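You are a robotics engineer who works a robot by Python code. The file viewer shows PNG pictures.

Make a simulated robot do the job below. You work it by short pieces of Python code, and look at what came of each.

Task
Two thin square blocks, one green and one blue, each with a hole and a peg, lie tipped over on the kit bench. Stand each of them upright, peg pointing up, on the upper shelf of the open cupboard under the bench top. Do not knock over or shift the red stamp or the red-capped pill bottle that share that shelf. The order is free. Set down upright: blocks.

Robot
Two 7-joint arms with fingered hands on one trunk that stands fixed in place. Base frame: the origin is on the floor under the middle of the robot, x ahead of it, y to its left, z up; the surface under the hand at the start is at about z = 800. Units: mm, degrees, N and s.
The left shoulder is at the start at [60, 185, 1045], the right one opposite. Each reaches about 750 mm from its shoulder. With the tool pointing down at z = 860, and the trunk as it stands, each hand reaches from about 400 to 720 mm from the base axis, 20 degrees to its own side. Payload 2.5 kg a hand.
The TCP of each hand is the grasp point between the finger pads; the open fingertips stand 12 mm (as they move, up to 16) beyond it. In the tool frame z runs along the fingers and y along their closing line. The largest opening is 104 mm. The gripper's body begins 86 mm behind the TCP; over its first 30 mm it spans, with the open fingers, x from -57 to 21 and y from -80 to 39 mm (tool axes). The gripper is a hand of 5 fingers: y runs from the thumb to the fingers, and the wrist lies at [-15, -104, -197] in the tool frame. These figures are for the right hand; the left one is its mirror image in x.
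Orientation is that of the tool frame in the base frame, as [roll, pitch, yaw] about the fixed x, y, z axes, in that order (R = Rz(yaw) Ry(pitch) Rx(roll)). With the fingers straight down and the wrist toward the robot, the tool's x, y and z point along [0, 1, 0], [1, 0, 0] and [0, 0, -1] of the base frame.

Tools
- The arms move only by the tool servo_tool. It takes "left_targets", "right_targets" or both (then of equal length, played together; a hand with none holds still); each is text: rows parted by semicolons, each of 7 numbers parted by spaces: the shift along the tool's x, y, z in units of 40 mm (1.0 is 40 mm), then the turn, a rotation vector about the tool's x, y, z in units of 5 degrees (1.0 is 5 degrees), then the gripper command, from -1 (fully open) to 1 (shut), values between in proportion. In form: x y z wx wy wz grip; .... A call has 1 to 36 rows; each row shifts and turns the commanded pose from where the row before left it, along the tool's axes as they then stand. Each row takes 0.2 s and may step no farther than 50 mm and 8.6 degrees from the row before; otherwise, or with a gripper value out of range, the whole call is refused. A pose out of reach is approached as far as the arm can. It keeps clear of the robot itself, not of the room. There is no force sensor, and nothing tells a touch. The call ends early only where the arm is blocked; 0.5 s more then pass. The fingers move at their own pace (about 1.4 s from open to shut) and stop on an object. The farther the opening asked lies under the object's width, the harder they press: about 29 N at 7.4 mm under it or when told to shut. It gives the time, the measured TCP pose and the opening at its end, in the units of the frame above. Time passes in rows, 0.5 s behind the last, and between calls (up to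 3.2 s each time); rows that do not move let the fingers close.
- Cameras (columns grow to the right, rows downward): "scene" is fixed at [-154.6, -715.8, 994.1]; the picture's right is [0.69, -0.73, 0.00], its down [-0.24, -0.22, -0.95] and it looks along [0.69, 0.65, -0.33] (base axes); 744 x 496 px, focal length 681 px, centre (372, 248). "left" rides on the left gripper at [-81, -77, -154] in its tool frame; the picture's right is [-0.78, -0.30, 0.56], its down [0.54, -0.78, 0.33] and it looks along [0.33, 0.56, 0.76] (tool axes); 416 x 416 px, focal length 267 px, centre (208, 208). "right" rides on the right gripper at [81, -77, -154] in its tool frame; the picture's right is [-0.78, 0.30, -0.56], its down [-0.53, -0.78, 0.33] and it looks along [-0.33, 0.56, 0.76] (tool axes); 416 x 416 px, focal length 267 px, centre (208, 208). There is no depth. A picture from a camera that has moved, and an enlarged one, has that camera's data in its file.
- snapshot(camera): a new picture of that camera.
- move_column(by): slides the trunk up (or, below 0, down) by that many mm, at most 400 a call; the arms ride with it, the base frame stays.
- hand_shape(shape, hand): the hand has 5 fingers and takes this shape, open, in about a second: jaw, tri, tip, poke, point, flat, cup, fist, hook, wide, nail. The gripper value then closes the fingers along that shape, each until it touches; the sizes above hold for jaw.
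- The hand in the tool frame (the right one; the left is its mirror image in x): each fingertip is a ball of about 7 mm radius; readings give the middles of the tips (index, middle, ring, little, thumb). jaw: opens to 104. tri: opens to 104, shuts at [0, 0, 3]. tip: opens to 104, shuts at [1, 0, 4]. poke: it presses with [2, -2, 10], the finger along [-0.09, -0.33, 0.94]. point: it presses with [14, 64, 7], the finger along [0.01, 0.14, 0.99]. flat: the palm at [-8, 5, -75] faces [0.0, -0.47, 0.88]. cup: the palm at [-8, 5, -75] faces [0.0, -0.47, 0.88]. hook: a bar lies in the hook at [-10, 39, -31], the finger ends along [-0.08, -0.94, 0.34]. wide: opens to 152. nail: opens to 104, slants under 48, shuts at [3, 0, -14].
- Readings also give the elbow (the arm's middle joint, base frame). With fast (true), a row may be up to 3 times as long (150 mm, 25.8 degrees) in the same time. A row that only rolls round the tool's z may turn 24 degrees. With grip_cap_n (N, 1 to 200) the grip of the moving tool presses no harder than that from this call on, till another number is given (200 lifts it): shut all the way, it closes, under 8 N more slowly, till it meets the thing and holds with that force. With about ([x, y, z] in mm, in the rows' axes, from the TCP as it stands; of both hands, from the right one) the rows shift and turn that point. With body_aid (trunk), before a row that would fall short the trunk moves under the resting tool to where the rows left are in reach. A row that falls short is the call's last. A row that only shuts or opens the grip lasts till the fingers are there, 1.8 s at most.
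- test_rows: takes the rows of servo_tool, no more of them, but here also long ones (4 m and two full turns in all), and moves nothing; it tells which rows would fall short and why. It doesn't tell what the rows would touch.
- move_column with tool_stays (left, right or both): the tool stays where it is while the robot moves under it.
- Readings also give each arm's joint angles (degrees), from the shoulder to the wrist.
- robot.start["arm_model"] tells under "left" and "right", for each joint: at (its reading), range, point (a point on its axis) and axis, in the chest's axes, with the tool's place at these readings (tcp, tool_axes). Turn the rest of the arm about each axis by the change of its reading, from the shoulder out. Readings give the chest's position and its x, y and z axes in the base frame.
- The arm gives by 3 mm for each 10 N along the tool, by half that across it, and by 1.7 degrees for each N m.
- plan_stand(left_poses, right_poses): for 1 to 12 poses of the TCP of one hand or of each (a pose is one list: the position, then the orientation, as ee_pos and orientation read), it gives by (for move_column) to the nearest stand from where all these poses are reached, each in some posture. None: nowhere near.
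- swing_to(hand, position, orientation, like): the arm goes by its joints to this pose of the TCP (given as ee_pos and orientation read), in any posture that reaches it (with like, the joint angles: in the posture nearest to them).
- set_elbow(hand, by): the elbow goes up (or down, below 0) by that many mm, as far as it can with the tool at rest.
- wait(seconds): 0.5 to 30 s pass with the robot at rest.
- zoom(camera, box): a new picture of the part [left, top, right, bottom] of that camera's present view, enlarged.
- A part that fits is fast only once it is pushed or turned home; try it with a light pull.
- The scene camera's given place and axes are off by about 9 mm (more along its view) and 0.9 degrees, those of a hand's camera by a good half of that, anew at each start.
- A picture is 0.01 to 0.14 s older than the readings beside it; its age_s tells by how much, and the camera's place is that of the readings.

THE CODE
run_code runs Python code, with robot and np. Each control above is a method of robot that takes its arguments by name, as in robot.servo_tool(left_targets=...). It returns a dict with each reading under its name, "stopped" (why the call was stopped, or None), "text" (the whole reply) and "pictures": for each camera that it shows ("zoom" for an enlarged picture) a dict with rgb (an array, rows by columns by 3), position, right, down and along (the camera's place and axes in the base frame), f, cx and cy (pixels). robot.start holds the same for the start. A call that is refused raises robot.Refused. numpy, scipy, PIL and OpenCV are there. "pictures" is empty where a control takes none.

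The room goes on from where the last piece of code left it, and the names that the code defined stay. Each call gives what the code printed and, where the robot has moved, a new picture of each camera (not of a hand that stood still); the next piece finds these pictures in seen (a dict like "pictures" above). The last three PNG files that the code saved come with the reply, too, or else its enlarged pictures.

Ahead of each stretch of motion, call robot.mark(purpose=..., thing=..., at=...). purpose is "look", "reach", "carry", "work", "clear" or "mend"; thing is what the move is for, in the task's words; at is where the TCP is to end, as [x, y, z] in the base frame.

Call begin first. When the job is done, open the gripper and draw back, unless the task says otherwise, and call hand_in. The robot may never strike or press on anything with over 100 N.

Request:
begin()

```text
The code runs in /workdir/runs/start0.
time: 0.0
left_ee_pos: [448.4, 176.1, 1051.4]
left_orientation: [-179.8, -0.1, 89.9]
left_width: 103.7
left_shape: jaw
left_fingertips: [[-5.5, 58.0, 3.3], [11.1, 58.6, 5.1], [28.2, 60.2, 0.1], [43.3, 57.3, -18.8], [0.0, -59.3, 1.7]]
left_joint angles: [91.9, 42.0, -43.7, 106.3, 69.3, -115.5, 49.0]
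left_elbow: [269.7, 354.0, 1065.1]
right_ee_pos: [443.9, -286.5, 997.9]
right_orientation: [-179.7, -0.1, 90.0]
right_width: 103.5
right_shape: jaw
right_fingertips: [[5.8, 57.9, 2.8], [-11.2, 58.6, 3.6], [-28.3, 58.7, 0.0], [-42.1, 57.9, -18.4], [0.8, -59.2, 2.1]]
right_joint angles: [70.3, 61.2, -28.1, 109.7, -110.3, 105.3, -148.1]
right_elbow: [194.5, -416.4, 1014.0]
trunk travel left (down, up): [-600.0, 250.0]
chest position: [3.7, -0.2, 1045.0]
chest axes: [[1.0, -0.0004, -0.0036], [0.0004, 1.0, 0.0005], [0.0036, -0.0005, 1.0]]
at 0 s; pictures: scene, right, left
```

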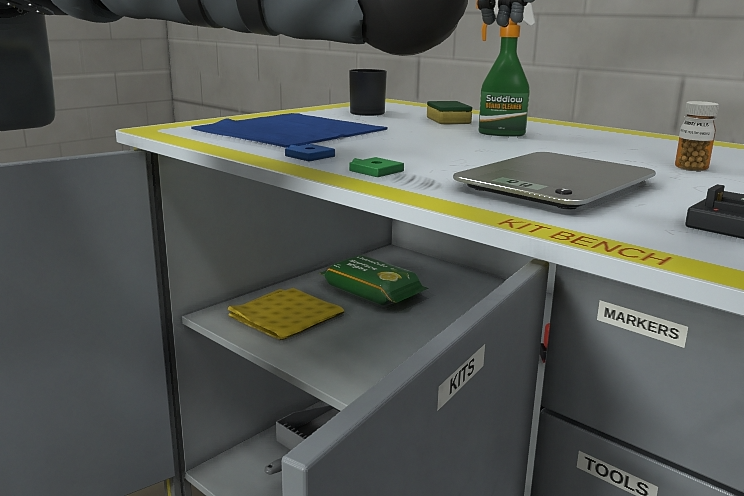

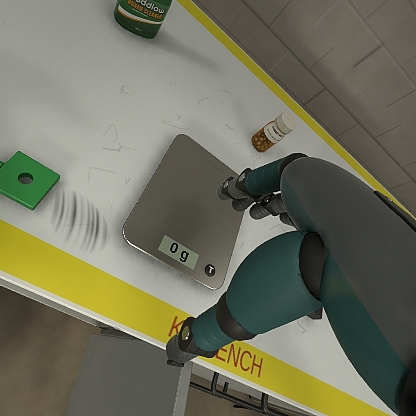

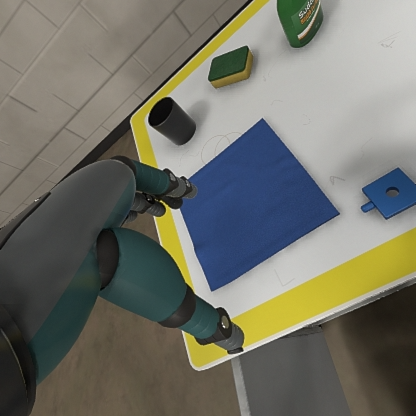

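```python
import json
s=robot.start
print(s.keys())
print(s['text'])
print(json.dumps(s['arm_model'],default=str))
for k,p in s['pictures'].items():
    print(k,{a:(b if a!='rgb' else b.shape) for a,b in p.items()})
z1=robot.zoom(camera='scene',box=[270,120,420,200])
z2=robot.zoom(camera='left',box=[340,150,416,226])
z3=robot.zoom(camera='right',box=[0,140,76,216])
```

```text
dict_keys(['stopped', 'text', 'time', 'left_ee_pos', 'left_orientation', 'left_width', 'left_shape', 'left_fingertips', 'left_joint angles', 'left_elbow', 'right_ee_pos', 'right_orientation', 'right_width', 'right_shape', 'right_fingertips', 'right_joint angles', 'right_elbow', 'trunk travel left (down, up)', 'chest position', 'chest axes', 'pictures', 'arm_model'])
time: 0.0
left_ee_pos: [448.4, 176.1, 1051.4]
left_orientation: [-179.8, -0.1, 89.9]
left_width: 103.7
left_shape: jaw
left_fingertips: [[-5.5, 58.0, 3.3], [11.1, 58.6, 5.1], [28.2, 60.2, 0.1], [43.3, 57.3, -18.8], [0.0, -59.3, 1.7]]
left_joint angles: [91.9, 42.0, -43.7, 106.3, 69.3, -115.5, 49.0]
left_elbow: [269.7, 354.0, 1065.1]
right_ee_pos: [443.9, -286.5, 997.9]
right_orientation: [-179.7, -0.1, 90.0]
right_width: 103.5
right_shape: jaw
right_fingertips: [[5.8, 57.9, 2.8], [-11.2, 58.6, 3.6], [-28.3, 58.7, 0.0], [-42.1, 57.9, -18.4], [0.8, -59.2, 2.1]]
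right_joint angles: [70.3, 61.2, -28.1, 109.7, -110.3, 105.3, -148.1]
right_elbow: [194.5, -416.4, 1014.0]
trunk travel left (down, up): [-600.0, 250.0]
chest position: [3.7, -0.2, 1045.0]
chest axes: [[1.0, -0.0004, -0.0036], [0.0004, 1.0, 0.0005], [0.0036, -0.0005, 1.0]]
{"left": {"at": [91.91, 42.02, -43.72, 106.35, 69.31, -115.5, 48.99], "range": [[-66.0, 170.0], [-23.0, 147.0], [-147.0, 147.0], [2.0, 144.0], [-164.0, 164.0], [-115.0, 115.0], [-172.0, 172.0]], "point": [[56.2, 125.4, 0.1], [56.2, 185.6, 0.1], [116.3, 239.8, 2.3], [265.4, 356.0, 22.2], [299.1, 310.4, 84.2], [335.4, 192.4, 205.9], [368.7, 192.3, 162.1]], "axis": [[0.0, -1.0, 0.0005], [-0.037, 0.0005, 0.9993], [-0.7424, -0.6694, -0.0271], [0.509, -0.5373, -0.6725], [-0.209, 0.6807, -0.7021], [-0.6013, -0.6556, -0.4567], [-0.6061, 0.0019, 0.7954]], "slides": [false, false, false, false, false, false, false], "tcp": [440.8, 177.0, 9.2], "tool_axes": [[0.0017, 1.0, -0.001], [1.0, -0.0017, 0.0053], [0.0053, -0.001, -1.0]]}, "right": {"at": [70.3, 61.15, -28.14, 109.65, -110.3, 105.34, -148.15], "range": [[-66.0, 170.0], [-23.0, 147.0], [-147.0, 147.0], [2.0, 144.0], [-164.0, 164.0], [-115.0, 115.0], [-172.0, 172.0]], "point": [[56.2, -124.2, 0.2], [56.2, -184.4, 0.3], [93.0, -255.4, -12.7], [192.7, -416.4, -29.2], [245.9, -389.8, 30.1], [331.0, -301.5, 152.7], [364.4, -301.6, 109.0]], "axis": [[0.0, -1.0, 0.0005], [-0.3336, -0.0005, -0.9427], [0.4548, -0.876, -0.1605], [-0.5708, -0.425, 0.7025], [0.4909, 0.5093, 0.7069], [-0.4193, 0.8493, -0.3207], [0.6066, -0.0007, -0.795]], "slides": [false, false, false, false, false, false, false], "tcp": [436.6, -286.7, -43.9], "tool_axes": [[0.0003, 1.0, -0.0007], [1.0, -0.0003, 0.006], [0.006, -0.0007, -1.0]]}}
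scene {'position': array([-154.6, -715.8,  994.1]), 'right': array([ 0.6877, -0.726 ,  0.    ]), 'down': array([-0.2371, -0.2246, -0.9451]), 'along': array([ 0.6862,  0.65  , -0.3266]), 'f': 681.4, 'cx': 372.0, 'cy': 248.0, 'age_s': 0.11, 'rgb': (496, 744, 3)}
right {'position': array([ 366.3, -206.3, 1152.7]), 'right': array([ 0.2962, -0.7768,  0.5557]), 'down': array([-0.7777, -0.534 , -0.3318]), 'along': array([ 0.5544, -0.334 , -0.7623]), 'f': 267.1, 'cx': 208.0, 'cy': 208.0, 'age_s': 0.127, 'rgb': (416, 416, 3)}
left {'position': array([ 370.6,   93.4, 1206.1]), 'right': array([-0.2994, -0.776 , -0.5552]), 'down': array([-0.7765,  0.5363, -0.3308]), 'along': array([ 0.5545,  0.332 , -0.7631]), 'f': 267.1, 'cx': 208.0, 'cy': 208.0, 'age_s': 0.127, 'rgb': (416, 416, 3)}
at 0 s; pictures: 002_zoom.png, 003_zoom.png, 004_zoom.png
```

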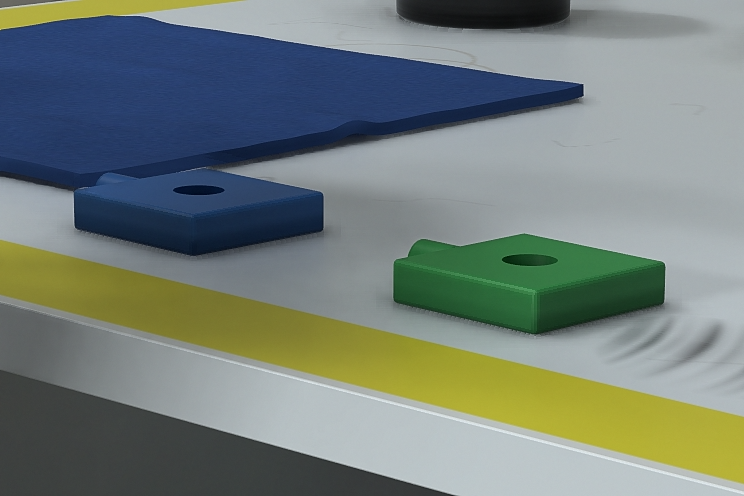

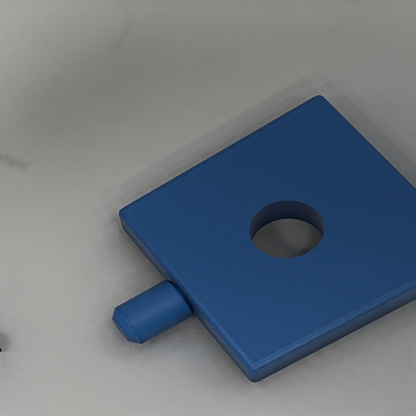

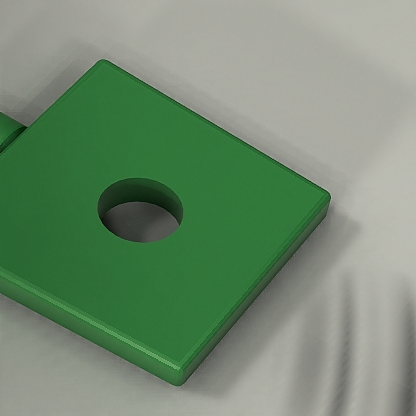

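```python
from scipy.spatial.transform import Rotation as Rot
from PIL import Image
def ray(p,u,v):
    d=np.array(p['along'])+np.array(p['right'])*(u-p['cx'])/p['f']+np.array(p['down'])*(v-p['cy'])/p['f']
    return np.array(p['position'],float),d/np.linalg.norm(d)
def onz(p,u,v,z):
    o,d=ray(p,u,v); return o+d*(z-o[2])/d[2]
def onax(p,u,v,ax,val):
    o,d=ray(p,u,v); return o+d*(val-o[ax])/d[ax]
def proj(p,X):
    d=np.array(X,float)-p['position']; w=d@p['along']
    return np.array([p['cx']+p['f']*(d@p['right'])/w,p['cy']+p['f']*(d@p['down'])/w])
def tri(*obs):
    A=np.zeros((3,3));b=np.zeros(3);rs=[]
    for p,u,v in obs:
        o,d=ray(p,u,v);M=np.eye(3)-np.outer(d,d);A+=M;b+=M@o;rs.append((o,M))
    X=np.linalg.solve(A,b)
    return X,[round(float(np.linalg.norm(M@(X-o))),1) for o,M in rs]
np.set_printoptions(precision=1,suppress=True,linewidth=160)
Z1=z1['pictures']['zoom'];Z2=z2['pictures']['zoom'];Z3=z3['pictures']['zoom']
S0=s['pictures']['scene'];L0=s['pictures']['left'];R0=s['pictures']['right']
print({a:b for a,b in Z1.items() if a!='rgb'})
print('blue hole',tri((Z1,198,190),(Z2,286,229)))
print('green hole',tri((Z1,529,260),(Z3,140,210)))
print('blue corners',tri((Z1,75,190),(Z2,255,369)),tri((Z1,207,168),(Z2,120,211)),tri((Z1,323,194),(Z2,320,96)))
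print('green corners',tri((Z1,537,291),(Z3,181,369)),tri((Z1,664,262),(Z3,330,194)),tri((Z1,525,234),(Z3,103,60)))
for z in (810,812,815):
  print(z)
  for nm,uv in dict(a=(75,190),b=(207,168),c=(323,194),d=(194,217),ga=(394,261),gb=(525,234),gc=(664,262),gd=(537,291)).items(): print(nm,onz(Z1,*uv,z),end='; ')
  print()
  for uv in [(255,369),(120,211),(320,96),(286,229)]: print(onz(Z2,*uv,z),end='; ')
  print()
  for uv in [(103,60),(330,194),(181,369),(140,210)]: print(onz(Z3,*uv,z),end='; ')
  print()
z4=robot.zoom(camera='scene',box=[150,200,570,480])
z5=robot.zoom(camera='scene',box=[490,300,610,380])
```

```text
{'position': array([-154.6, -715.8,  994.1]), 'right': array([ 0.7, -0.7,  0. ]), 'down': array([-0.2, -0.2, -0.9]), 'along': array([ 0.7,  0.7, -0.3]), 'f': 3379.6, 'cx': 505.9, 'cy': 684.5, 'age_s': 0.11}
blue hole (array([500.7,  16.8, 812.1]), [9.3, 9.3])
green hole (array([ 495.8, -120.6,  809.3]), [9.1, 9.1])
blue corners (array([475.1,  41.2, 811.8]), [9.3, 9.3]) (array([525.8,  41.5, 812.1]), [9.0, 9.0]) (array([526. ,  -8.4, 811.1]), [8.9, 8.9])
green corners (array([ 470.5, -146.5,  808.9]), [8.7, 8.7]) (array([ 520.9, -146.3,  809.6]), [9.4, 9.4]) (array([521.2, -95.5, 809.1]), [9.2, 9.2])
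810
a [464.4  42.3 810. ]; b [514.1  40.7 810. ]; c [509.6 -14.2 810. ]; d [461.6 -12.7 810. ]; ga [458.4 -94.8 810. ]; gb [507.7 -95.6 810. ]; gc [ 506.  -146.9  810. ]; gd [ 457.6 -146.7  810. ]; 
[483.6  35.3 810. ]; [534.6  35.7 810. ]; [534.4 -14.7 810. ]; [509.5  10.5 810. ]; 
[ 527.6 -102.   810. ]; [ 527.9 -152.8  810. ]; [ 476.6 -152.7  810. ]; [ 502.3 -127.   810. ]; 
812
a [457.7  34.  812. ]; b [506.8  32.5 812. ]; c [502.3 -21.9 812. ]; d [454.9 -20.3 812. ]; ga [ 451.7 -101.6  812. ]; gb [ 500.5 -102.3  812. ]; gc [ 498.9 -153.1  812. ]; gd [ 450.9 -152.9  812. ]; 
[483.   35.6 812. ]; [533.8  36.  812. ]; [533.6 -14.1 812. ]; [508.8  10.9 812. ]; 
[ 526.7 -102.6  812. ]; [ 527.  -153.1  812. ]; [ 475.9 -153.   812. ]; [ 501.5 -127.4  812. ]; 
815
a [447.6  21.7 815. ]; b [495.9  20.2 815. ]; c [491.5 -33.3 815. ]; d [444.8 -31.8 815. ]; ga [ 441.8 -111.7  815. ]; gb [ 489.7 -112.5  815. ]; gc [ 488.1 -162.4  815. ]; gd [ 441.  -162.1  815. ]; 
[482.2  36.1 815. ]; [532.6  36.4 815. ]; [532.4 -13.3 815. ]; [507.8  11.5 815. ]; 
[ 525.2 -103.5  815. ]; [ 525.6 -153.6  815. ]; [ 474.9 -153.5  815. ]; [ 500.3 -128.1  815. ];
at 0 s; pictures: 005_zoom.png, 006_zoom.png
```

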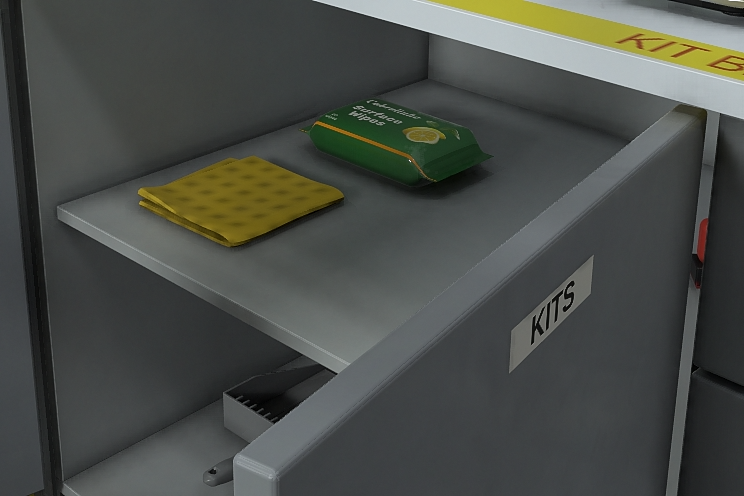

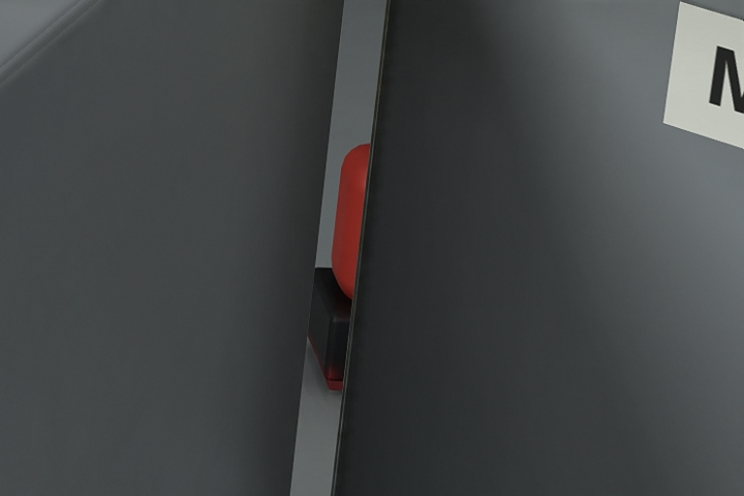

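```python
z6=robot.zoom(camera='scene',box=[100,90,280,210])
z7=robot.zoom(camera='left',box=[170,260,326,416])
z8=robot.zoom(camera='right',box=[60,260,216,416])
Z4=z4['pictures']['zoom'];Z5=z5['pictures']['zoom'];Z6=z6['pictures']['zoom'];Z7=z7['pictures']['zoom'];Z8=z8['pictures']['zoom']
```

```text
at 0 s; pictures: 007_zoom.png, 008_zoom.png, 009_zoom.png
```

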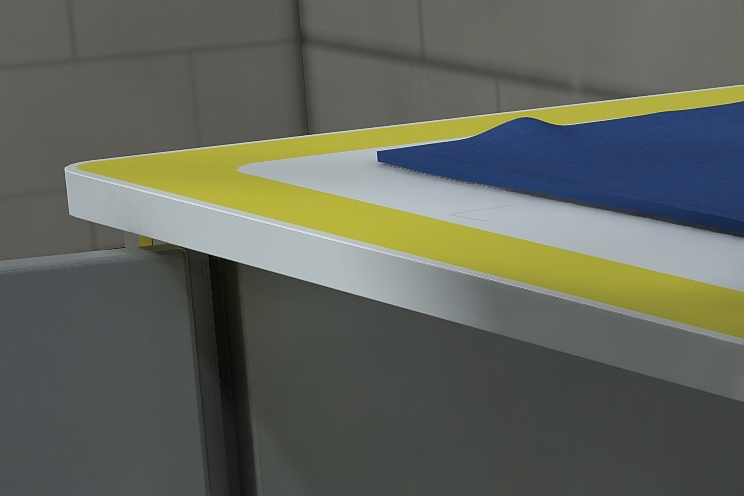

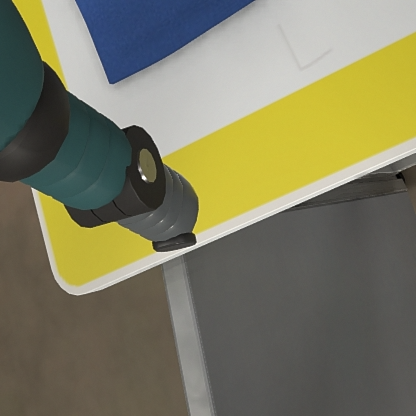

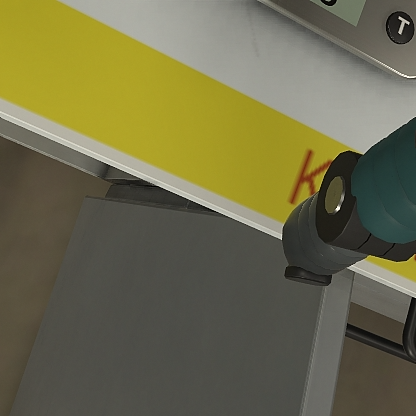

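```python
z9=robot.zoom(camera='scene',box=[440,90,744,290])
z10=robot.zoom(camera='right',box=[110,100,310,300])
z11=robot.zoom(camera='left',box=[130,20,350,240])
Z9=z9['pictures']['zoom'];Z10=z10['pictures']['zoom'];Z11=z11['pictures']['zoom']
```

```text
at 0 s; pictures: 010_zoom.png, 011_zoom.png, 012_zoom.png
```

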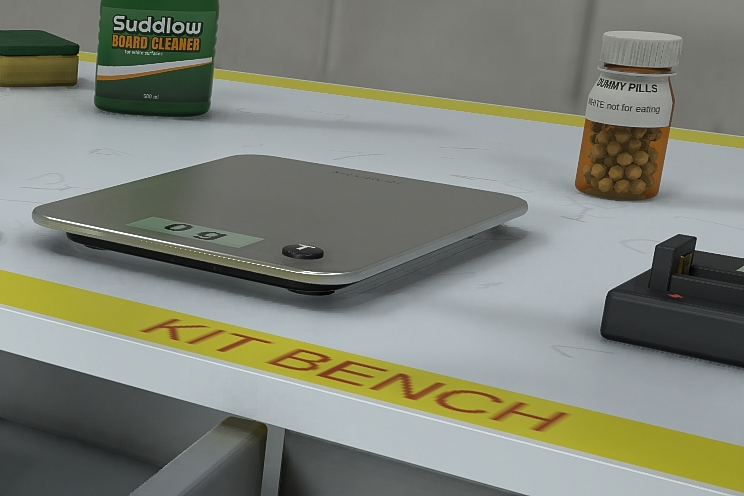

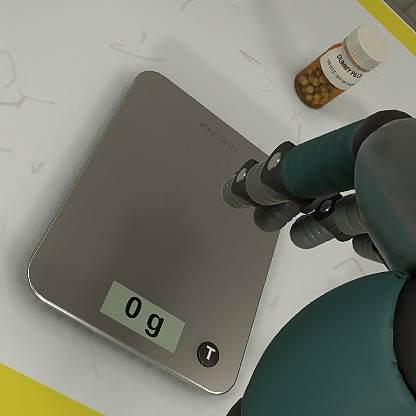

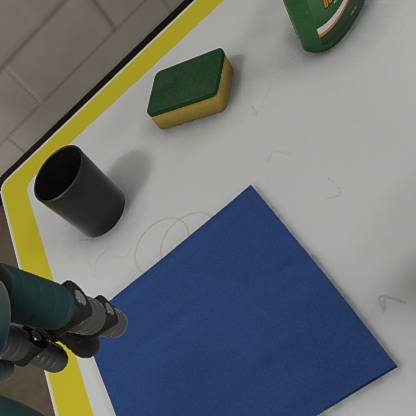

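```python
from scipy.optimize import least_squares
def adj(p,d):
    q=dict(p);R=Rot.from_rotvec(np.radians(d[3:6])).as_matrix()
    q['position']=np.array(p['position'])+d[:3]
    for k in('right','down','along'): q[k]=R@np.array(p[k])
    return q
P={
'ba':[('s',Z1,75,190),('l',Z2,255,369)],'bb':[('s',Z1,207,168),('l',Z2,120,211)],'bc':[('s',Z1,323,194),('l',Z2,320,96)],'bh':[('s',Z1,198,190),('l',Z2,286,229)],
'c1':[('s',Z1,583,85),('l',Z11,251,185)],'c2':[('s',Z6,377,151),('l',Z7,111,83)],'L':[('s',Z6,449,214),('l',Z7,303,69)],'c3':[('s',Z1,80,175),('l',Z11,397,367)],
'mug':[('s',S0,367.5,70),('l',Z11,58,173)],
'gd':[('s',Z1,537,291),('r',Z3,181,369)],'gc':[('s',Z1,664,262),('r',Z3,330,194)],'gb':[('s',Z1,525,234),('r',Z3,103,60)],'gh':[('s',Z1,529,260),('r',Z3,140,210)],
'T':[('s',Z9,303,248),('r',Z10,208,354)],'K1':[('s',Z9,141,332),('r',Z8,291,203)],'K2':[('s',Z9,175,320),('r',Z8,308,151)],
'd1':[('s',Z9,126,224),('r',Z10,100,310)],'d2':[('s',Z9,152,217),('r',Z10,113,281)],'d3':[('s',Z9,263,238),('r',Z10,185,322)],'d4':[('s',Z9,240,247),('r',Z10,173,353)],
}
names=list(P)
X0=np.array([tri(*[o[1:] for o in P[n]])[0] for n in names])
def res(x):
    D={'s':x[0:6],'l':x[6:12],'r':x[12:18]};X=dict(zip(names,x[18:].reshape(-1,3)));r=[]
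    for n in names:
        for c,p,u,v in P[n]: r+=list((proj(adj(p,D[c]),X[n])-[u,v])/2.0)
    r+=list(x[0:3]/6)+list(x[3:6]/0.55)+list(x[6:9]/3)+list(x[9:12]/.3)+list(x[12:15]/3)+list(x[15:18]/.3)
    zb=np.mean([X[n][2] for n in('ba','bb','bc','bh','gd','gc','gb','gh')])
    r+=[(X[n][2]-zb)/.3 for n in('ba','bb','bc','bh','gd','gc','gb','gh')]
    r+=[(X['L'][2]-X['K1'][2])/.4,(X['L'][2]-X['K2'][2])/.4]
    r+=[(X[n][2]-X['c1'][2])/.5 for n in('c2','c3')]
    return np.array(r)
sol=least_squares(res,np.r_[np.zeros(18),X0.ravel()])
x=sol.x;D={'s':x[0:6],'l':x[6:12],'r':x[12:18]};X=dict(zip(names,x[18:].reshape(-1,3)))
np.set_printoptions(precision=2)
print(sol.cost,D)
np.set_printoptions(precision=1)
for n in names: print(n,X[n])
zt=X['K1'][2]
A=lambda p,c='s':adj(p,D[c])
print('bench edge',onz(A(Z6),70,168,zt),onz(A(Z6),744,346,zt),onz(A(Z9),0,305,zt),onz(A(Z9),700,496,zt),onz(A(Z7,'l'),410,145,zt),onz(A(Z8,'r'),0,107,zt))
```

```text
8.363330214553038 {'s': array([ 1.48, -4.41,  3.48, -0.79, -0.6 , -0.64]), 'l': array([-2.73, -1.17,  1.71, -0.09,  0.17,  0.05]), 'r': array([ 2.36,  2.27, -2.57,  0.27, -0.07, -0.13])}
ba [480.6  33.3 808.6]
bb [532.2  33.5 808.5]
bc [531.9 -17.2 808.4]
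bh [506.5   8.4 808.6]
c1 [765.4  87.9 802.3]
c2 [509.3 318.2 802.3]
L [464.3 200.6 797. ]
c3 [518.3  75.9 802.2]
mug [889.5 254.6 885. ]
gd [ 479.4 -149.3  808.6]
gc [ 530.4 -149.3  808.6]
gb [530.4 -98.6 808.6]
gh [ 505.  -123.5  808.6]
T [ 517.6 -386.8  818.1]
K1 [ 417.1 -369.7  797. ]
K2 [ 442.6 -369.6  797. ]
d1 [ 507.  -301.3  815.7]
d2 [ 529.8 -301.1  815.4]
d3 [ 529.8 -361.   816.1]
d4 [ 506.4 -361.9  815.8]
bench edge [409.4 391.4 797. ] [402.5 -48.  797. ] [ 406.3 -304.8  797. ] [ 394.3 -592.4  797. ] [408.3 167.3 797. ] [ 405.4 -228.6  797. ]
at 0 s; pictures: none, as the robot has not moved
```

```python
print('top underside',onax(A(Z6),70,214,0,408),onax(A(Z6),744,401,0,404),onax(A(Z9),0,350,0,405))
for z in (765,770,775):
    print(z,'Ldoor scene',onz(A(Z6),186,250,z),onz(A(Z6),0,272,z),onz(A(Z6),0,261,z),'Ldoor leftcam',onz(A(Z7,'l'),185,260,z),onz(A(Z7,'l'),214,415,z),onz(A(Z7,'l'),163,265,z))
    print(z,'Rdoor scene',onz(A(Z4),237,455,z),onz(A(Z4),275,473,z),onz(A(Z9),228,417,z),onz(A(Z9),266,425,z),'Rdoor rightcam',onz(A(Z8,'r'),326,290,z),onz(A(Z8,'r'),300,415,z),onz(A(Z8,'r'),335,415,z))
for xx in (430,440,450,460,470,480):
    print(xx,'shelf FL',onax(A(Z4),57,207,0,xx),'front edge',onax(A(Z4),350,364,0,xx),'bottom FL',onax(A(Z4),63,484,0,xx))
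for z in (500,510,520,530,540):
    print(z,'FL',onz(A(Z4),57,207,z),'fe',onz(A(Z4),350,364,z),'BL',onz(A(Z4),428,79,z),'back',onz(A(Z4),630,140,z),'stamp',onz(A(Z5),330,390,z))
za=robot.zoom(camera='scene',box=[130,140,250,220])
zb=robot.zoom(camera='scene',box=[150,280,270,360])
zc=robot.zoom(camera='scene',box=[130,416,250,496])
```

```text
top underside [408.  392.9 777.9] [404.  -45.5 778.6] [ 405.  -307.   777.4]
765 Ldoor scene [436.2 351.8 765. ] [359.6 360.  765. ] [369.9 380.7 765. ] Ldoor leftcam [403.3 327.7 765. ] [327.8 341.5 765. ] [405.5 343.5 765. ]
765 Rdoor scene [  48.9 -472.3  765. ] [  51.2 -487.4  765. ] [ 432.  -404.7  765. ] [ 434.7 -420.6  765. ] Rdoor rightcam [ 390.5 -421.8  765. ] [ 337.2 -428.8  765. ] [ 341.6 -448.3  765. ]
770 Ldoor scene [423.5 328.7 770. ] [348.6 336.8 770. ] [358.7 357.  770. ] Ldoor leftcam [402.9 325.  770. ] [328.3 338.7 770. ] [405.1 340.6 770. ]
770 Rdoor scene [  44.6 -477.6  770. ] [  46.8 -492.4  770. ] [ 419.4 -411.5  770. ] [ 422. -427.  770.] Rdoor rightcam [ 390.2 -419.   770. ] [ 337.6 -425.9  770. ] [ 341.9 -445.2  770. ]
775 Ldoor scene [410.8 305.7 775. ] [337.5 313.6 775. ] [347.4 333.3 775. ] Ldoor leftcam [402.5 322.4 775. ] [328.7 335.9 775. ] [404.7 337.8 775. ]
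775 Rdoor scene [  40.2 -483.   775. ] [  42.4 -497.4  775. ] [ 406.8 -418.3  775. ] [ 409.4 -433.5  775. ] Rdoor rightcam [ 389.9 -416.2  775. ] [ 338. -423.  775.] [ 342.3 -442.   775. ]
430 shelf FL [430.  265.  481.9] front edge [ 430.  -146.2  482.6] bottom FL [430.  299.6 133. ]
440 shelf FL [440.  281.9 473. ] front edge [ 440.  -136.3  473.8] bottom FL [440.  317.1 118.2]
450 shelf FL [450.  298.8 464.2] front edge [ 450.  -126.5  464.9] bottom FL [450.  334.6 103.3]
460 shelf FL [460.  315.7 455.3] front edge [ 460.  -116.7  456.1] bottom FL [460.  352.1  88.5]
470 shelf FL [470.  332.6 446.5] front edge [ 470.  -106.8  447.3] bottom FL [470.  369.6  73.7]
480 shelf FL [480.  349.5 437.7] front edge [480.  -97.  438.4] bottom FL [480.  387.   58.8]
500 FL [409.5 230.4 500. ] fe [ 410.3 -165.6  500. ] BL [952.5 231.7 500. ] back [955.8 -66.5 500. ] stamp [ 700.7 -294.   500. ]
510 FL [398.2 211.3 510. ] fe [ 399.  -176.7  510. ] BL [930.3 212.6 510. ] back [933.5 -79.6 510. ] stamp [ 683.5 -302.6  510. ]
520 FL [386.9 192.2 520. ] fe [ 387.6 -187.9  520. ] BL [908.1 193.5 520. ] back [911.2 -92.8 520. ] stamp [ 666.4 -311.1  520. ]
530 FL [375.6 173.1 530. ] fe [ 376.3 -199.   530. ] BL [885.8 174.3 530. ] back [ 888.9 -105.9  530. ] stamp [ 649.2 -319.7  530. ]
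540 FL [364.3 154.  540. ] fe [ 365.  -210.2  540. ] BL [863.6 155.2 540. ] back [ 866.7 -119.1  540. ] stamp [ 632.  -328.3  540. ]
at 0 s; pictures: 013_zoom.png, 014_zoom.png, 015_zoom.png
```

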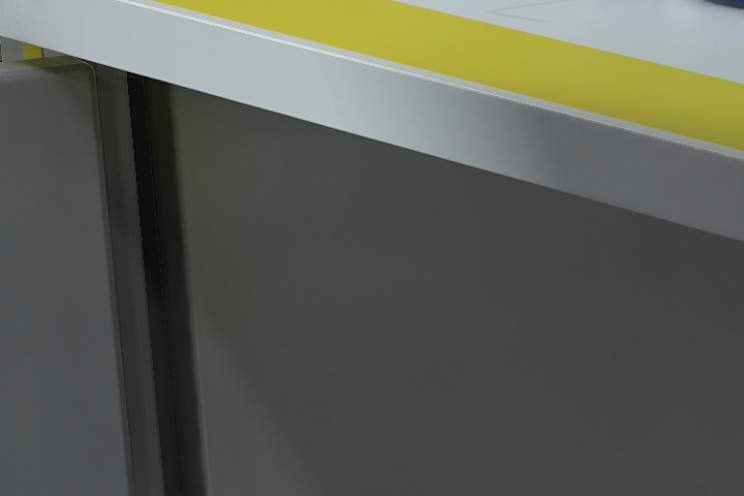

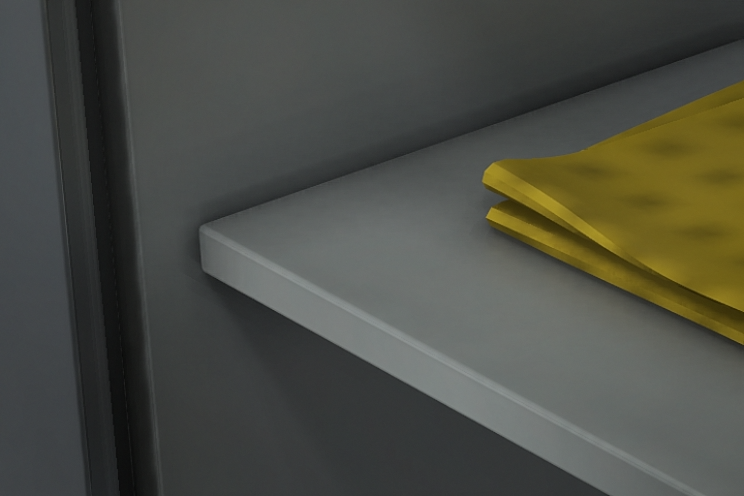

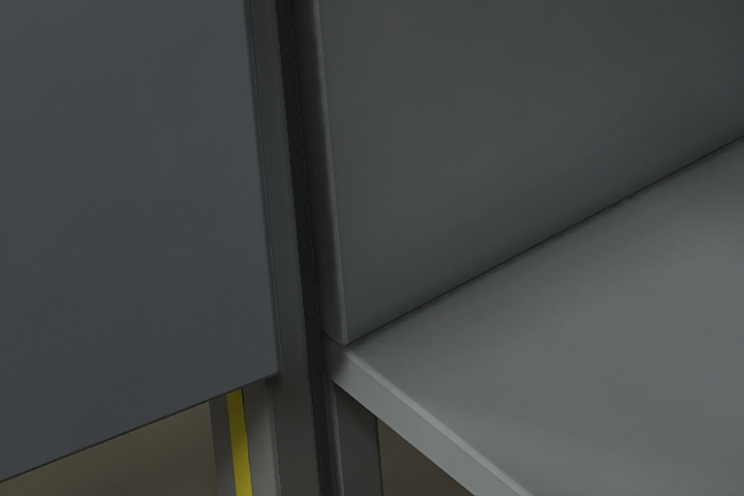

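```python
AM=s['arm_model']
def fk(q,hand='left',chest=np.array([3.7,-0.2,1045.])):
    m=AM[hand];R=np.eye(3);t=np.zeros(3);pts=[];axs=[]
    for i in range(7):
        a=np.array(m['axis'][i]);a=a/np.linalg.norm(a);p=np.array(m['point'][i])
        pts.append(R@p+t);axs.append(R@a)
        Ri=Rot.from_rotvec(a*np.radians(q[i]-m['at'][i])).as_matrix()
        t=R@(p-Ri@p)+t;R=R@Ri
    C=np.array(s['chest axes']).T
    return C@(R@np.array(m['tcp'])+t)+chest,C@R@np.array(m['tool_axes']).T,np.array(pts)@C.T+chest,np.array(axs)@C.T
def ik(q,p,R,hand='left',dz=0,it=60):
    q=np.array(q,float);ch=np.array([3.7,-.2,1045.+dz]);rg=np.array(AM[hand]['range'])
    for _ in range(it):
        pp,RR,pts,axs=fk(q,hand,ch)
        e=np.r_[(p-pp)/300,Rot.from_matrix(R@RR.T).as_rotvec()]
        if np.linalg.norm(e)<1e-4:break
        J=np.vstack([np.cross(axs,pp-pts).T/300,axs.T])
        dq=np.degrees(J.T@np.linalg.solve(J@J.T+1e-3*np.eye(6),e))
        lock=((q<=rg[:,0]+1)&(dq<0))|((q>=rg[:,1]-1)&(dq>0))
        if lock.any():
            J[:,lock]=0;dq=np.degrees(J.T@np.linalg.solve(J@J.T+1e-3*np.eye(6),e))
        q=np.clip(q+dq*min(1,10/np.abs(dq).max()),rg[:,0],rg[:,1])
    return q,np.linalg.norm(e)*300,pts
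def eul(o): return Rot.from_euler('xyz',o,degrees=True).as_matrix()
def toeul(R): return Rot.from_matrix(R).as_euler('xyz',degrees=True)
Rz=lambda a:Rot.from_euler('z',a,degrees=True).as_matrix()
Rx=lambda a:Rot.from_euler('x',a,degrees=True).as_matrix()
Ry=lambda a:Rot.from_euler('y',a,degrees=True).as_matrix()
Rdown=np.array([[0,1,0],[1,0,0],[0,0,-1.]]).T
Rfwd=np.array([[0,0,1],[0,-1,0],[1,0,0.]]).T
from scipy.spatial.transform import Slerp
def lin(p0,R0,p1,R1,n):
    sl=Slerp([0,1],Rot.from_matrix([R0,R1]))
    return [(p0+(p1-p0)*k/n,sl(k/n).as_matrix()) for k in range(1,n+1)]
print('cloth',[onz(A(Z4),*uv,462) for uv in[(140,207),(230,247),(343,202)]],'wipes',[onz(A(Z4),*uv,462) for uv in[(312,148),(415,188),(480,165)]])
print('door line',[onz(A(Z4),*uv,462) for uv in[(350,364),(450,284),(550,204)]])
print(fk(s['left_joint angles'])[0])
for dz in(0,-150,-250):
  for yaw in(0,30):
    q=np.array(s['left_joint angles']);p=np.array(s['left_ee_pos']);R=Rdown
    print('dz',dz,'yaw',yaw)
    Rp=Rz(yaw)@Rfwd
    mid=Slerp([0,1],Rot.from_matrix([Rdown,Rp]))
    for p1,R1 in [([505,-117,812],Rdown),([490,-100,860],Rdown),([340,-20,840],Rdown),([330,20,700],mid(.3).as_matrix()),([380,0,560],mid(.8).as_matrix()),([440,-40,520],Rp),([520,-60,495],Rp)]:
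        p1=np.array(p1,float)
        for pp,RR in lin(p,R,p1,R1,8): q,e,pts=ik(q,pp,RR,dz=dz)
        p,R=p1,R1
        print('  ',p1,round(e,1),q,'elbow',pts[3],'wrist',pts[5])
for yaw in (0,30):
    print(robot.plan_stand(left_poses=[[505,-117,812,180,0,90],[505,15,812,180,0,90],[520,-60,495,*toeul(Rz(yaw)@Rfwd)],[520,40,495,*toeul(Rz(yaw)@Rfwd)]])['text'])
```

```text
cloth [array([512.7, 242.6, 462. ]), array([519.4, 106.2, 462. ]), array([670.3, 102.2, 462. ])] wipes [array([751.1, 234.6, 462. ]), array([751.1,  72.5, 462. ]), array([851.3,  62.9, 462. ])]
door line [array([ 453.3, -123.2,  462. ]), array([613. , -94.2, 462. ]), array([821.5, -56.4, 462. ])]
[ 444.7  176.6 1052.7]
dz 0 yaw 0
   [ 505. -117.  812.] 0.0 [ 73.7  -6.1 -76.2  72.5  34.  -88.6  72.4] elbow [316.9 137.2 974.6] wrist [ 400.6 -102.  1009.3]
   [ 490. -100.  860.] 0.0 [ 77.5  -2.4 -72.2  81.7  37.8 -96.7  72.6] elbow [323.9 154.7 992.9] wrist [ 385.6  -85.  1057.3]
   [340. -20. 840.] 0.0 [  75.9   13.8  -81.1  129.8   45.6 -114.7  101.8] elbow [319.6 230.3 982.9] wrist [ 235.6   -5.  1037.3]
   [330.  20. 700.] 0.0 [  69.9    8.7 -128.3  125.6    3.5 -110.4  100. ] elbow [308.6 210.6 940.8] wrist [163.5  20.8 849.4]
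   [380.   0. 560.] 0.0 [  39.9    0.7 -147.    62.1  -44.1  -88.7   76. ] elbow [220.1 177.8 826.8] wrist [169.7  61.7 604.6]
   [440. -40. 520.] 26.4 [  21.2  -12.6 -146.7    2.   -66.7  -65.1   90.6] elbow [157.9 128.2 799.1] wrist [238.3  66.  564.4]
   [520. -60. 495.] 83.3 [  29.5  -14.4 -138.9    2.   -72.4  -55.7   94.1] elbow [191.  119.8 817.3] wrist [304.   48.3 599.3]
dz 0 yaw 30
   [ 505. -117.  812.] 0.0 [ 73.7  -6.1 -76.2  72.5  34.  -88.6  72.4] elbow [316.9 137.2 974.6] wrist [ 400.6 -102.  1009.3]
   [ 490. -100.  860.] 0.0 [ 77.5  -2.4 -72.2  81.7  37.8 -96.7  72.6] elbow [323.9 154.7 992.9] wrist [ 385.6  -85.  1057.3]
   [340. -20. 840.] 0.0 [  75.9   13.8  -81.1  129.8   45.6 -114.7  101.8] elbow [319.6 230.3 982.9] wrist [ 235.6   -5.  1037.3]
   [330.  20. 700.] 0.0 [  69.3    5.6 -121.3  121.    16.1 -113.4   99.8] elbow [309.1 194.8 939.4] wrist [178.6 -10.9 861.7]
   [380.   0. 560.] 0.0 [  36.6  -14.4 -146.8   50.1  -12.9  -95.6   72.3] elbow [200.8 107.6 827.3] wrist [166.4 -33.9 617. ]
   [440. -40. 520.] 46.8 [  25.8  -18.9 -145.4   17.8  -28.9  -74.5   63.2] elbow [134.7  75.6 809. ] wrist [208.8 -26.2 586.4]
   [520. -60. 495.] 95.0 [  33.3  -18.1 -141.    17.8  -28.8  -63.9   63.4] elbow [166.8  76.4 821.4] wrist [271.2 -24.4 610.8]
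dz -150 yaw 0
   [ 505. -117.  812.] 0.0 [ 99.7  -7.2 -77.1  66.9  58.7 -93.2  70.1] elbow [320.8 132.1 944.1] wrist [ 400.6 -102.  1009.3]
   [ 490. -100.  860.] 0.0 [104.8  -4.5 -73.   69.9  62.5 -98.7  68.9] elbow [317.3 145.1 968.9] wrist [ 385.6  -85.  1057.3]
   [340. -20. 840.] 0.0 [ 105.3   13.3  -68.6  120.5   78.7 -114.   100.9] elbow [315.7 229.  972.3] wrist [ 235.6   -5.  1037.3]
   [330.  20. 700.] 4.0 [  99.3    6.2 -109.3  143.1   40.6 -114.1  104.9] elbow [327.9 195.5 932.3] wrist [165.5  16.4 848.9]
   [380.   0. 560.] 0.0 [  66.6    6.2 -146.7  110.   -35.9 -104.4   59.6] elbow [300.6 203.6 772.3] wrist [169.7  61.7 604.7]
   [440. -40. 520.] 0.0 [  60.9    4.9 -146.5   82.4  -50.3  -82.9   54.6] elbow [287.6 197.3 748.9] wrist [242.7  64.4 535. ]
   [520. -60. 495.] 0.0 [  56.5   -2.7 -145.6   53.4  -51.   -67.7   70. ] elbow [275.2 161.3 732.5] wrist [322.7  44.4 510. ]
dz -150 yaw 30
   [ 505. -117.  812.] 0.0 [ 99.7  -7.2 -77.1  66.9  58.7 -93.2  70.1] elbow [320.8 132.1 944.1] wrist [ 400.6 -102.  1009.3]
   [ 490. -100.  860.] 0.0 [104.8  -4.5 -73.   69.9  62.5 -98.7  68.9] elbow [317.3 145.1 968.9] wrist [ 385.6  -85.  1057.3]
   [340. -20. 840.] 0.0 [ 105.3   13.3  -68.6  120.5   78.7 -114.   100.9] elbow [315.7 229.  972.3] wrist [ 235.6   -5.  1037.3]
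   [330.  20. 700.] 0.0 [ 101.5    3.2 -105.5  136.6   54.  -114.   107.2] elbow [326.3 181.2 943.5] wrist [178.6 -10.9 861.7]
   [380.   0. 560.] 11.1 [  73.3  -18.5 -146.8   98.9   13.7 -115.    76.6] elbow [297.1  89.3 806.5] wrist [175.5 -37.  620.3]
   [440. -40. 520.] 0.0 [  55.6  -15.2 -146.5   68.3  -13.4 -100.5   51. ] elbow [263.  103.8 735.5] wrist [217.  -48.2 535. ]
   [520. -60. 495.] 0.1 [  45.1  -22.  -146.4   29.1  -15.9  -73.4   55.2] elbow [222.5  73.8 709.4] wrist [296.9 -68.1 510.1]
dz -250 yaw 0
   [ 505. -117.  812.] 0.0 [114.9 -12.7 -75.1  48.9  69.5 -95.1  59.2] elbow [292.8 107.  908.6] wrist [ 400.6 -102.  1009.3]
   [ 490. -100.  860.] 0.0 [120.7 -11.5 -72.   46.7  72.1 -99.5  55.7] elbow [281.  112.8 933.5] wrist [ 385.6  -85.  1057.3]
   [340. -20. 840.] 0.0 [ 121.6   12.8  -65.1  104.1   90.5 -114.2   90.2] elbow [283.3 227.5 942.1] wrist [ 235.6   -5.  1037.3]
   [330.  20. 700.] 0.0 [ 113.5   13.2  -87.4  143.7   63.6 -111.9   95. ] elbow [304.9 227.2 902.5] wrist [163.5  20.8 849.4]
   [380.   0. 560.] 32.8 [ 104.2  -23.  -147.   132.5   12.8 -115.    88.3] elbow [300.9  69.8 838.4] wrist [160.1  30.3 628.6]
   [440. -40. 520.] 0.0 [  79.9    7.1 -146.5  108.3  -41.1  -88.2   47.5] elbow [322.1 207.9 731.2] wrist [242.7  64.4 535. ]
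   [520. -60. 495.] 0.0 [  77.8    3.  -144.8   85.6  -40.5  -73.3   58.8] elbow [320.6 187.8 721.7] wrist [322.7  44.4 510. ]
dz -250 yaw 30
   [ 505. -117.  812.] 0.0 [114.9 -12.7 -75.1  48.9  69.5 -95.1  59.2] elbow [292.8 107.  908.6] wrist [ 400.6 -102.  1009.3]
   [ 490. -100.  860.] 0.0 [120.7 -11.5 -72.   46.7  72.1 -99.5  55.7] elbow [281.  112.8 933.5] wrist [ 385.6  -85.  1057.3]
   [340. -20. 840.] 0.0 [ 121.6   12.8  -65.1  104.1   90.5 -114.2   90.2] elbow [283.3 227.5 942.1] wrist [ 235.6   -5.  1037.3]
   [330.  20. 700.] 0.0 [ 114.9    8.8  -87.2  134.9   72.6 -114.2   96.4] elbow [304.4 206.6 909.4] wrist [178.6 -10.9 861.7]
   [380.   0. 560.] 12.8 [ 100.6  -23.  -138.6  119.6   34.6 -114.    85.6] elbow [301.9  67.6 824.8] wrist [176.9 -31.1 624.8]
   [440. -40. 520.] 0.0 [  80.4  -20.  -146.6   95.4    5.7 -110.4   55.7] elbow [303.6  82.6 737. ] wrist [217.  -48.2 535. ]
   [520. -60. 495.] 0.0 [  74.9  -19.  -146.6   71.7    1.3  -90.6   53. ] elbow [298.6  86.8 713.4] wrist [297.  -68.2 510. ]
solution.py:74: UserWarning: Gimbal lock detected. Setting third angle to zero since it is not possible to uniquely determine all angles.
by: -200.0
by: -200.0
at 0 s; pictures: scene
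```

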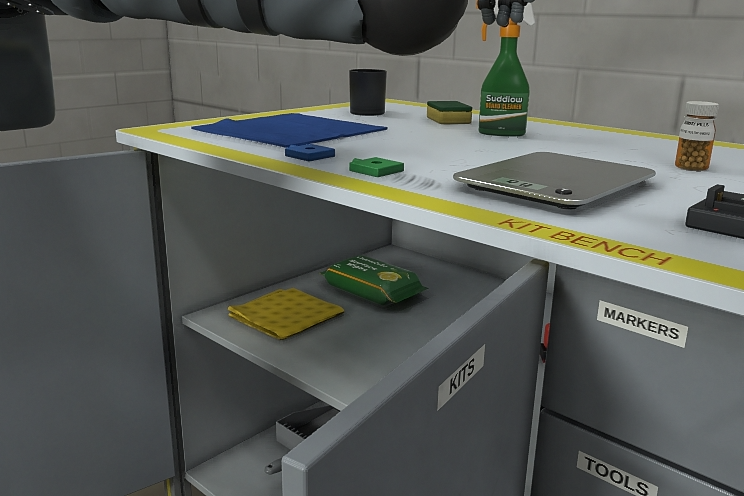

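```python
import warnings; warnings.filterwarnings('ignore')
from scipy.interpolate import PchipInterpolator, CubicSpline
from scipy.spatial.transform import RotationSpline
def rows_from(p,R,poses,grips):
    out=[]
    if np.isscalar(grips): grips=[grips]*len(poses)
    for (p1,R1),g in zip(poses,grips):
        d=R.T@(p1-p)/40;w=np.degrees(Rot.from_matrix(R.T@R1).as_rotvec())/5
        out.append(' '.join('%.4f'%v for v in [*d,*w,g]));p,R=p1,R1
    return '; '.join(out)
def smooth(keys,vmax=36,wmax=6.5,n=None,ease=True):
    ps=np.array([k[0] for k in keys],float);Rs=Rot.from_matrix([k[1] for k in keys])
    rv=(Rs*Rs[0].inv()).as_rotvec()
    seg=np.maximum(np.linalg.norm(np.diff(ps,axis=0),axis=1)/vmax,np.degrees((Rs[1:]*Rs[:-1].inv()).magnitude())/wmax)
    t=np.r_[0,np.cumsum(seg+1e-6)]
    fp=PchipInterpolator(t,ps);fr=PchipInterpolator(t,rv)
    tt=np.linspace(0,t[-1],600);Pp=fp(tt);Rr=Rot.from_rotvec(fr(tt))*Rs[0]
    c=np.r_[0,np.cumsum(np.maximum(np.linalg.norm(np.diff(Pp,axis=0),axis=1)/vmax,np.degrees((Rr[1:]*Rr[:-1].inv()).magnitude())/wmax)+1e-9)]
    if n is None: n=int(np.ceil(c[-1]+(2 if ease else 0)))
    w=np.ones(n)
    if ease and n>=5: w[[0,-1]]=.3;w[[1,-2]]=.7
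    elif ease and n>=3: w[[0,-1]]=.5
    u=np.interp(np.cumsum(w)/w.sum()*c[-1],c,tt)
    return [(fp(a),(Rot.from_rotvec(fr(a))*Rs[0]).as_matrix()) for a in u]
HP=np.array([[x,y,z] for x in(-24,17,58) for y in(-62,0,62) for z in(-129,-60,-20,14)]+[[-33,y,17] for y in(-25,25)],float)
def boxd(P,lo,hi): return np.linalg.norm(np.maximum(0,np.maximum(np.array(lo)-P,P-np.array(hi))),axis=-1)
def clear(p,R,zs=462,xs=450):
    Pn=np.vstack([HP,[[-81,-77,-154],[15,-104,-197],[15,-70,-150]]])@R.T+p;rad=np.r_[np.zeros(len(HP)),35,50,50]
    return (boxd(Pn,[402,-900,776],[1000,400,799])-rad).min(),(boxd(Pn,[xs,-400,zs-18],[1000,300,zs])-rad).min(),(np.hypot(Pn[:,0],Pn[:,1])-rad-125).min()
def simu(poses,q,dz,verbose=True):
    for p,R in poses:
        q,e,pts=ik(q,p,R,dz=dz)
        if verbose: print(p,'e%.0f'%e,q.round(0),'el',pts[3].round(0),'wr',pts[5].round(0),np.round(clear(p,R)))
    return q
def carry_keys(p0,pe,yaw=0):
    Rp=Rz(yaw)@Rfwd
    mid=Slerp([0,1],Rot.from_matrix([Rdown,Rp]));m=lambda a:mid(a).as_matrix()
    return [(p0,Rdown),(p0+[-10,3,35],Rdown),([400,(p0[1]+20)/2,845],Rdown),([325,10,790],Rdown),([320,10,680],m(.05)),([355,0,570],m(.35)),([420,pe[1]*.6,530],m(.75)),([pe[0]-35,pe[1],pe[2]+28],Rp),(pe+[0,0,15],Rp)]
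DZ=-200
p0=np.array(s['left_ee_pos'])+[0,0,DZ];pg=np.array([505,-117,814.]);pe=np.array([520,-70,495.])
ap=smooth([(p0,eul(s['left_orientation'])),(pg+[0,0,25],Rdown)])+lin(pg+[0,0,25],Rdown,pg,Rdown,2)
ca=smooth(carry_keys(pg,pe))
q=simu(ap,s['left_joint angles'],DZ,False);print(q);q=simu(ca,q,DZ)
print(len(ap),len(ca))
def test(poses,dz,step=1):
    ps=poses[step-1::step]
    if len(poses)%step: ps=ps+[poses[-1]]
    r=robot.test_rows(left_targets=rows_from(np.array(s['left_ee_pos'])+[0,0,dz],eul(s['left_orientation']),ps,-1));print(r['text']);return r
r=test(ap+ca,DZ,2);print(r.keys())
```

```text
[ 101.   -11.6  -64.7   59.5   52.  -100.5   61.7]
[ 503.5 -116.8  824.5] e0 [ 102.  -12.  -64.   58.   53. -101.   61.] el [312. 111. 910.] wr [ 399. -102. 1022.] [  8. 345. 237.]
[ 496.8 -114.6  847.9] e0 [ 106.  -13.  -62.   56.   54. -103.   60.] el [307. 109. 924.] wr [ 392. -100. 1045.] [ 32. 369. 230.]
[466.7 -97.1 848.4] e0 [ 104.   -7.  -61.   71.   56. -110.   66.] el [316. 134. 917.] wr [ 362.  -82. 1046.] [ 32. 369. 197.]
[438.  -76.6 847.3] e0 [ 103.   -2.  -61.   83.   60. -114.   72.] el [320. 159. 915.] wr [ 334.  -62. 1045.] [ 31. 368. 165.]
[409.7 -55.7 845.8] e0 [ 106.    5.  -64.   94.   69. -114.   80.] el [317. 188. 930.] wr [ 305.  -41. 1043.] [ 30. 367. 133.]
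[382.  -34.7 840.7] e0 [ 108.   10.  -65.  104.   75. -115.   87.] el [314. 212. 936.] wr [ 278.  -20. 1038.] [ 25. 364. 104.]
[356.4 -14.1 827.8] e0 [ 109.   14.  -65.  114.   81. -115.   93.] el [309. 235. 938.] wr [ 252.    1. 1025.] [ 15. 353.  77.]
[333.8   4.  808. ] e0 [ 108.   18.  -66.  123.   84. -115.   99.] el [307. 252. 933.] wr [ 229.   19. 1005.] [  6. 336.  56.]
[323.6  10.  776.1] e0 [ 105.   19.  -68.  130.   81. -114.  104.] el [311. 257. 918.] wr [219.  25. 973.] [ 16. 307.  46.]
[321.5  10.  740.9] e0 [ 101.   19.  -74.  134.   75. -112.  107.] el [316. 255. 900.] wr [214.  23. 937.] [ 19. 274.  41.]
[320.4  10.  705.7] e0 [  97.   18.  -80.  138.   68. -111.  109.] el [320. 252. 882.] wr [209.  22. 899.] [ 21. 241.  36.]
[320.3   9.9 670.4] e0 [  94.   17.  -89.  139.   59. -110.  111.] el [323. 244. 865.] wr [203.  19. 860.] [ 27. 209.  29.]
[324.6   8.9 639.5] e0 [  92.   14.  -98.  139.   49. -110.  110.] el [327. 231. 853.] wr [196.  14. 822.] [ 28. 180.  22.]
[330.7   7.3 617.8] e0 [  91.   11. -106.  138.   41. -109.  109.] el [329. 218. 846.] wr [191.   9. 792.] [ 31. 160.  16.]
[337.4   5.5 600.5] e0 [  91.    8. -113.  136.   34. -109.  108.] el [330. 204. 841.] wr [186.   6. 766.] [ 40. 144.  12.]
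[344.4   3.5 586.2] e0 [  90.    5. -119.  134.   29. -109.  107.] el [331. 189. 838.] wr [183.   4. 741.] [ 50. 130.   9.]
[351.5   1.2 574.6] e0 [  90.    1. -124.  131.   24. -109.  106.] el [330. 175. 835.] wr [181.   3. 719.] [ 61. 118.   6.]
[358.7  -1.5 565.7] e0 [  90.   -2. -129.  129.   21. -109.  104.] el [329. 161. 832.] wr [179.   2. 699.] [ 71. 108.   5.]
[366.1  -5.5 558.1] e0 [  90.   -5. -134.  126.   17. -109.  102.] el [327. 147. 829.] wr [179.   2. 680.] [82. 98.  4.]
[373.8 -10.6 551.3] e0 [  89.   -8. -138.  123.   14. -108.  101.] el [325. 133. 826.] wr [180.   1. 662.] [92. 88.  5.]
[381.9 -16.4 545.4] e0 [  89.  -12. -142.  120.   12. -108.   99.] el [322. 119. 823.] wr [182.   2. 644.] [104.  77.   7.]
[390.5 -22.8 540.3] e0 [  88.  -15. -146.  116.    9. -107.   97.] el [318. 107. 820.] wr [186.   2. 627.] [115.  67.  11.]
[399.6 -29.3 536.1] e0 [  84.  -11. -146.  113.    0. -106.   87.] el [319. 121. 800.] wr [192.   4. 612.] [127.  58.  17.]
[409.3 -35.8 532.7] e0 [  81.  -10. -147.  110.   -6. -105.   81.] el [318. 127. 789.] wr [199.   6. 597.] [138.  49.  25.]
[419.7 -41.8 530.1] e0 [  79.   -7. -147.  106.  -13. -102.   74.] el [318. 139. 776.] wr [209.  10. 584.] [149.  41.  35.]
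[429.1 -47.7 528.5] e0 [  77.   -5. -147.  103.  -20.  -98.   67.] el [317. 150. 767.] wr [219.  14. 573.] [161.  32.  45.]
[437.4 -53.6 527.7] e0 [  75.   -3. -146.  100.  -26.  -95.   62.] el [315. 158. 759.] wr [229.  19. 563.] [171.  27.  55.]
[446.6 -59.6 527. ] e0 [  74.   -2. -146.   97.  -31.  -90.   58.] el [314. 166. 754.] wr [241.  25. 554.] [178.  28.  68.]
[459.1 -65.6 526.1] e0 [  73.   -0. -146.   93.  -36.  -85.   55.] el [314. 172. 751.] wr [258.  30. 546.] [186.  29.  85.]
[487.1 -70.  522.6] e0 [  73.    0. -146.   86.  -40.  -78.   56.] el [313. 175. 750.] wr [290.  34. 538.] [195.  28. 117.]
[510.2 -70.  514. ] e0 [  72.   -0. -146.   78.  -41.  -74.   60.] el [311. 172. 745.] wr [313.  34. 529.] [201.  19. 140.]
[520. -70. 510.] e0 [  71.   -1. -146.   75.  -42.  -72.   62.] el [310. 170. 741.] wr [323.  34. 525.] [203.  15. 150.]
13 32
every row is in reach
left fingertips at the last pose, as now bent (base frame): [[523.0, -128.0, 705.0], [524.0, -129.0, 722.0], [520.0, -130.0, 739.0], [501.0, -127.0, 754.0], [522.0, -11.0, 711.0]]
dict_keys(['stopped', 'text', 'every row is in reach', 'left fingertips at the last pose, as now bent (base frame)', 'pictures'])
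at 0 s; pictures: scene
```

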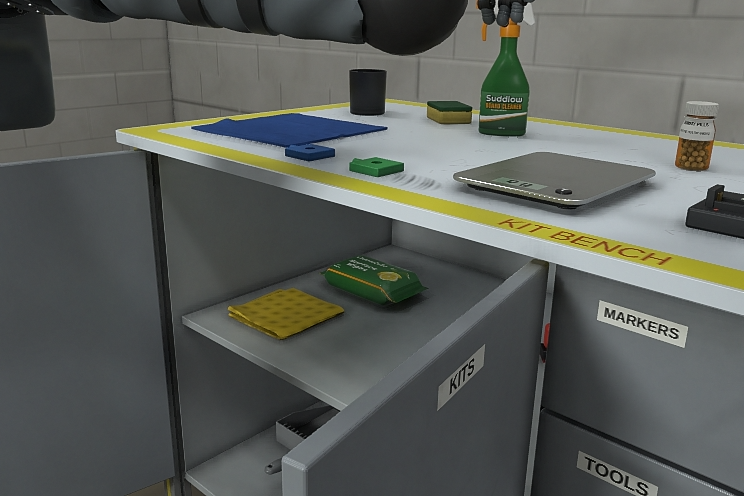

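```python
robot.mark(purpose='reach',thing='green block',at=[505,-117,840])
r=robot.hand_shape(shape='tri',hand='left');print(r['text'])
r=robot.move_column(by=-200,tool_stays='right');print(r['text'])
last=r
```

```text
time: 0.9
left_ee_pos: [448.0, 176.5, 1051.8]
left_orientation: [-179.7, -0.1, 89.9]
left_width: 101.9
left_shape: tri
left_fingertips: [[-9.1, 58.1, 3.0], [8.6, 59.2, 3.6], [25.5, -6.6, -53.4], [37.3, -9.0, -55.0], [0.0, -59.3, 1.7]]
left_joint angles: [92.0, 42.0, -43.7, 106.3, 69.4, -115.6, 48.9]
left_elbow: [270.9, 355.4, 1068.8]
right_ee_pos: [444.3, -286.5, 998.1]
right_orientation: [-179.7, -0.2, 90.0]
right_width: 103.5
right_shape: jaw
right_fingertips: [[5.8, 57.9, 2.8], [-11.2, 58.6, 3.6], [-28.3, 58.7, 0.0], [-42.1, 57.9, -18.4], [0.8, -59.2, 2.1]]
right_joint angles: [70.4, 61.1, -28.2, 109.5, -110.3, 105.4, -148.2]
right_elbow: [199.1, -414.9, 1014.3]
trunk travel left (down, up): [-600.0, 250.0]
chest position: [3.6, -0.2, 1045.0]
chest axes: [[1.0, 0.0001, -0.0036], [-0.0001, 1.0, 0.0006], [0.0036, -0.0006, 1.0]]
time: 4.4
left_ee_pos: [448.4, 177.3, 851.2]
left_orientation: [-179.7, -0.1, 89.9]
left_width: 101.9
left_shape: tri
left_fingertips: [[-9.1, 58.1, 3.0], [8.6, 59.2, 3.6], [25.2, -7.2, -55.2], [37.2, -8.1, -61.7], [-1.0, -59.8, 1.1]]
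left_joint angles: [92.0, 42.0, -43.8, 106.2, 69.3, -115.5, 48.9]
left_elbow: [268.4, 357.4, 868.6]
right_ee_pos: [444.4, -288.0, 999.2]
right_orientation: [-179.7, -0.1, 90.0]
right_width: 103.5
right_shape: jaw
right_fingertips: [[5.8, 57.9, 2.8], [-11.2, 58.6, 3.6], [-28.3, 58.7, 0.0], [-42.1, 57.9, -18.4], [0.8, -59.2, 2.1]]
right_joint angles: [126.9, 43.9, -61.5, 65.8, -102.6, 115.6, -161.0]
right_elbow: [219.2, -358.2, 978.1]
trunk travel left (down, up): [-400.0, 450.0]
chest position: [2.9, -0.1, 845.9]
chest axes: [[1.0, 0.0, -0.0037], [0.0, 1.0, 0.0003], [0.0037, -0.0003, 1.0]]
at 4 s; pictures: scene, left
```

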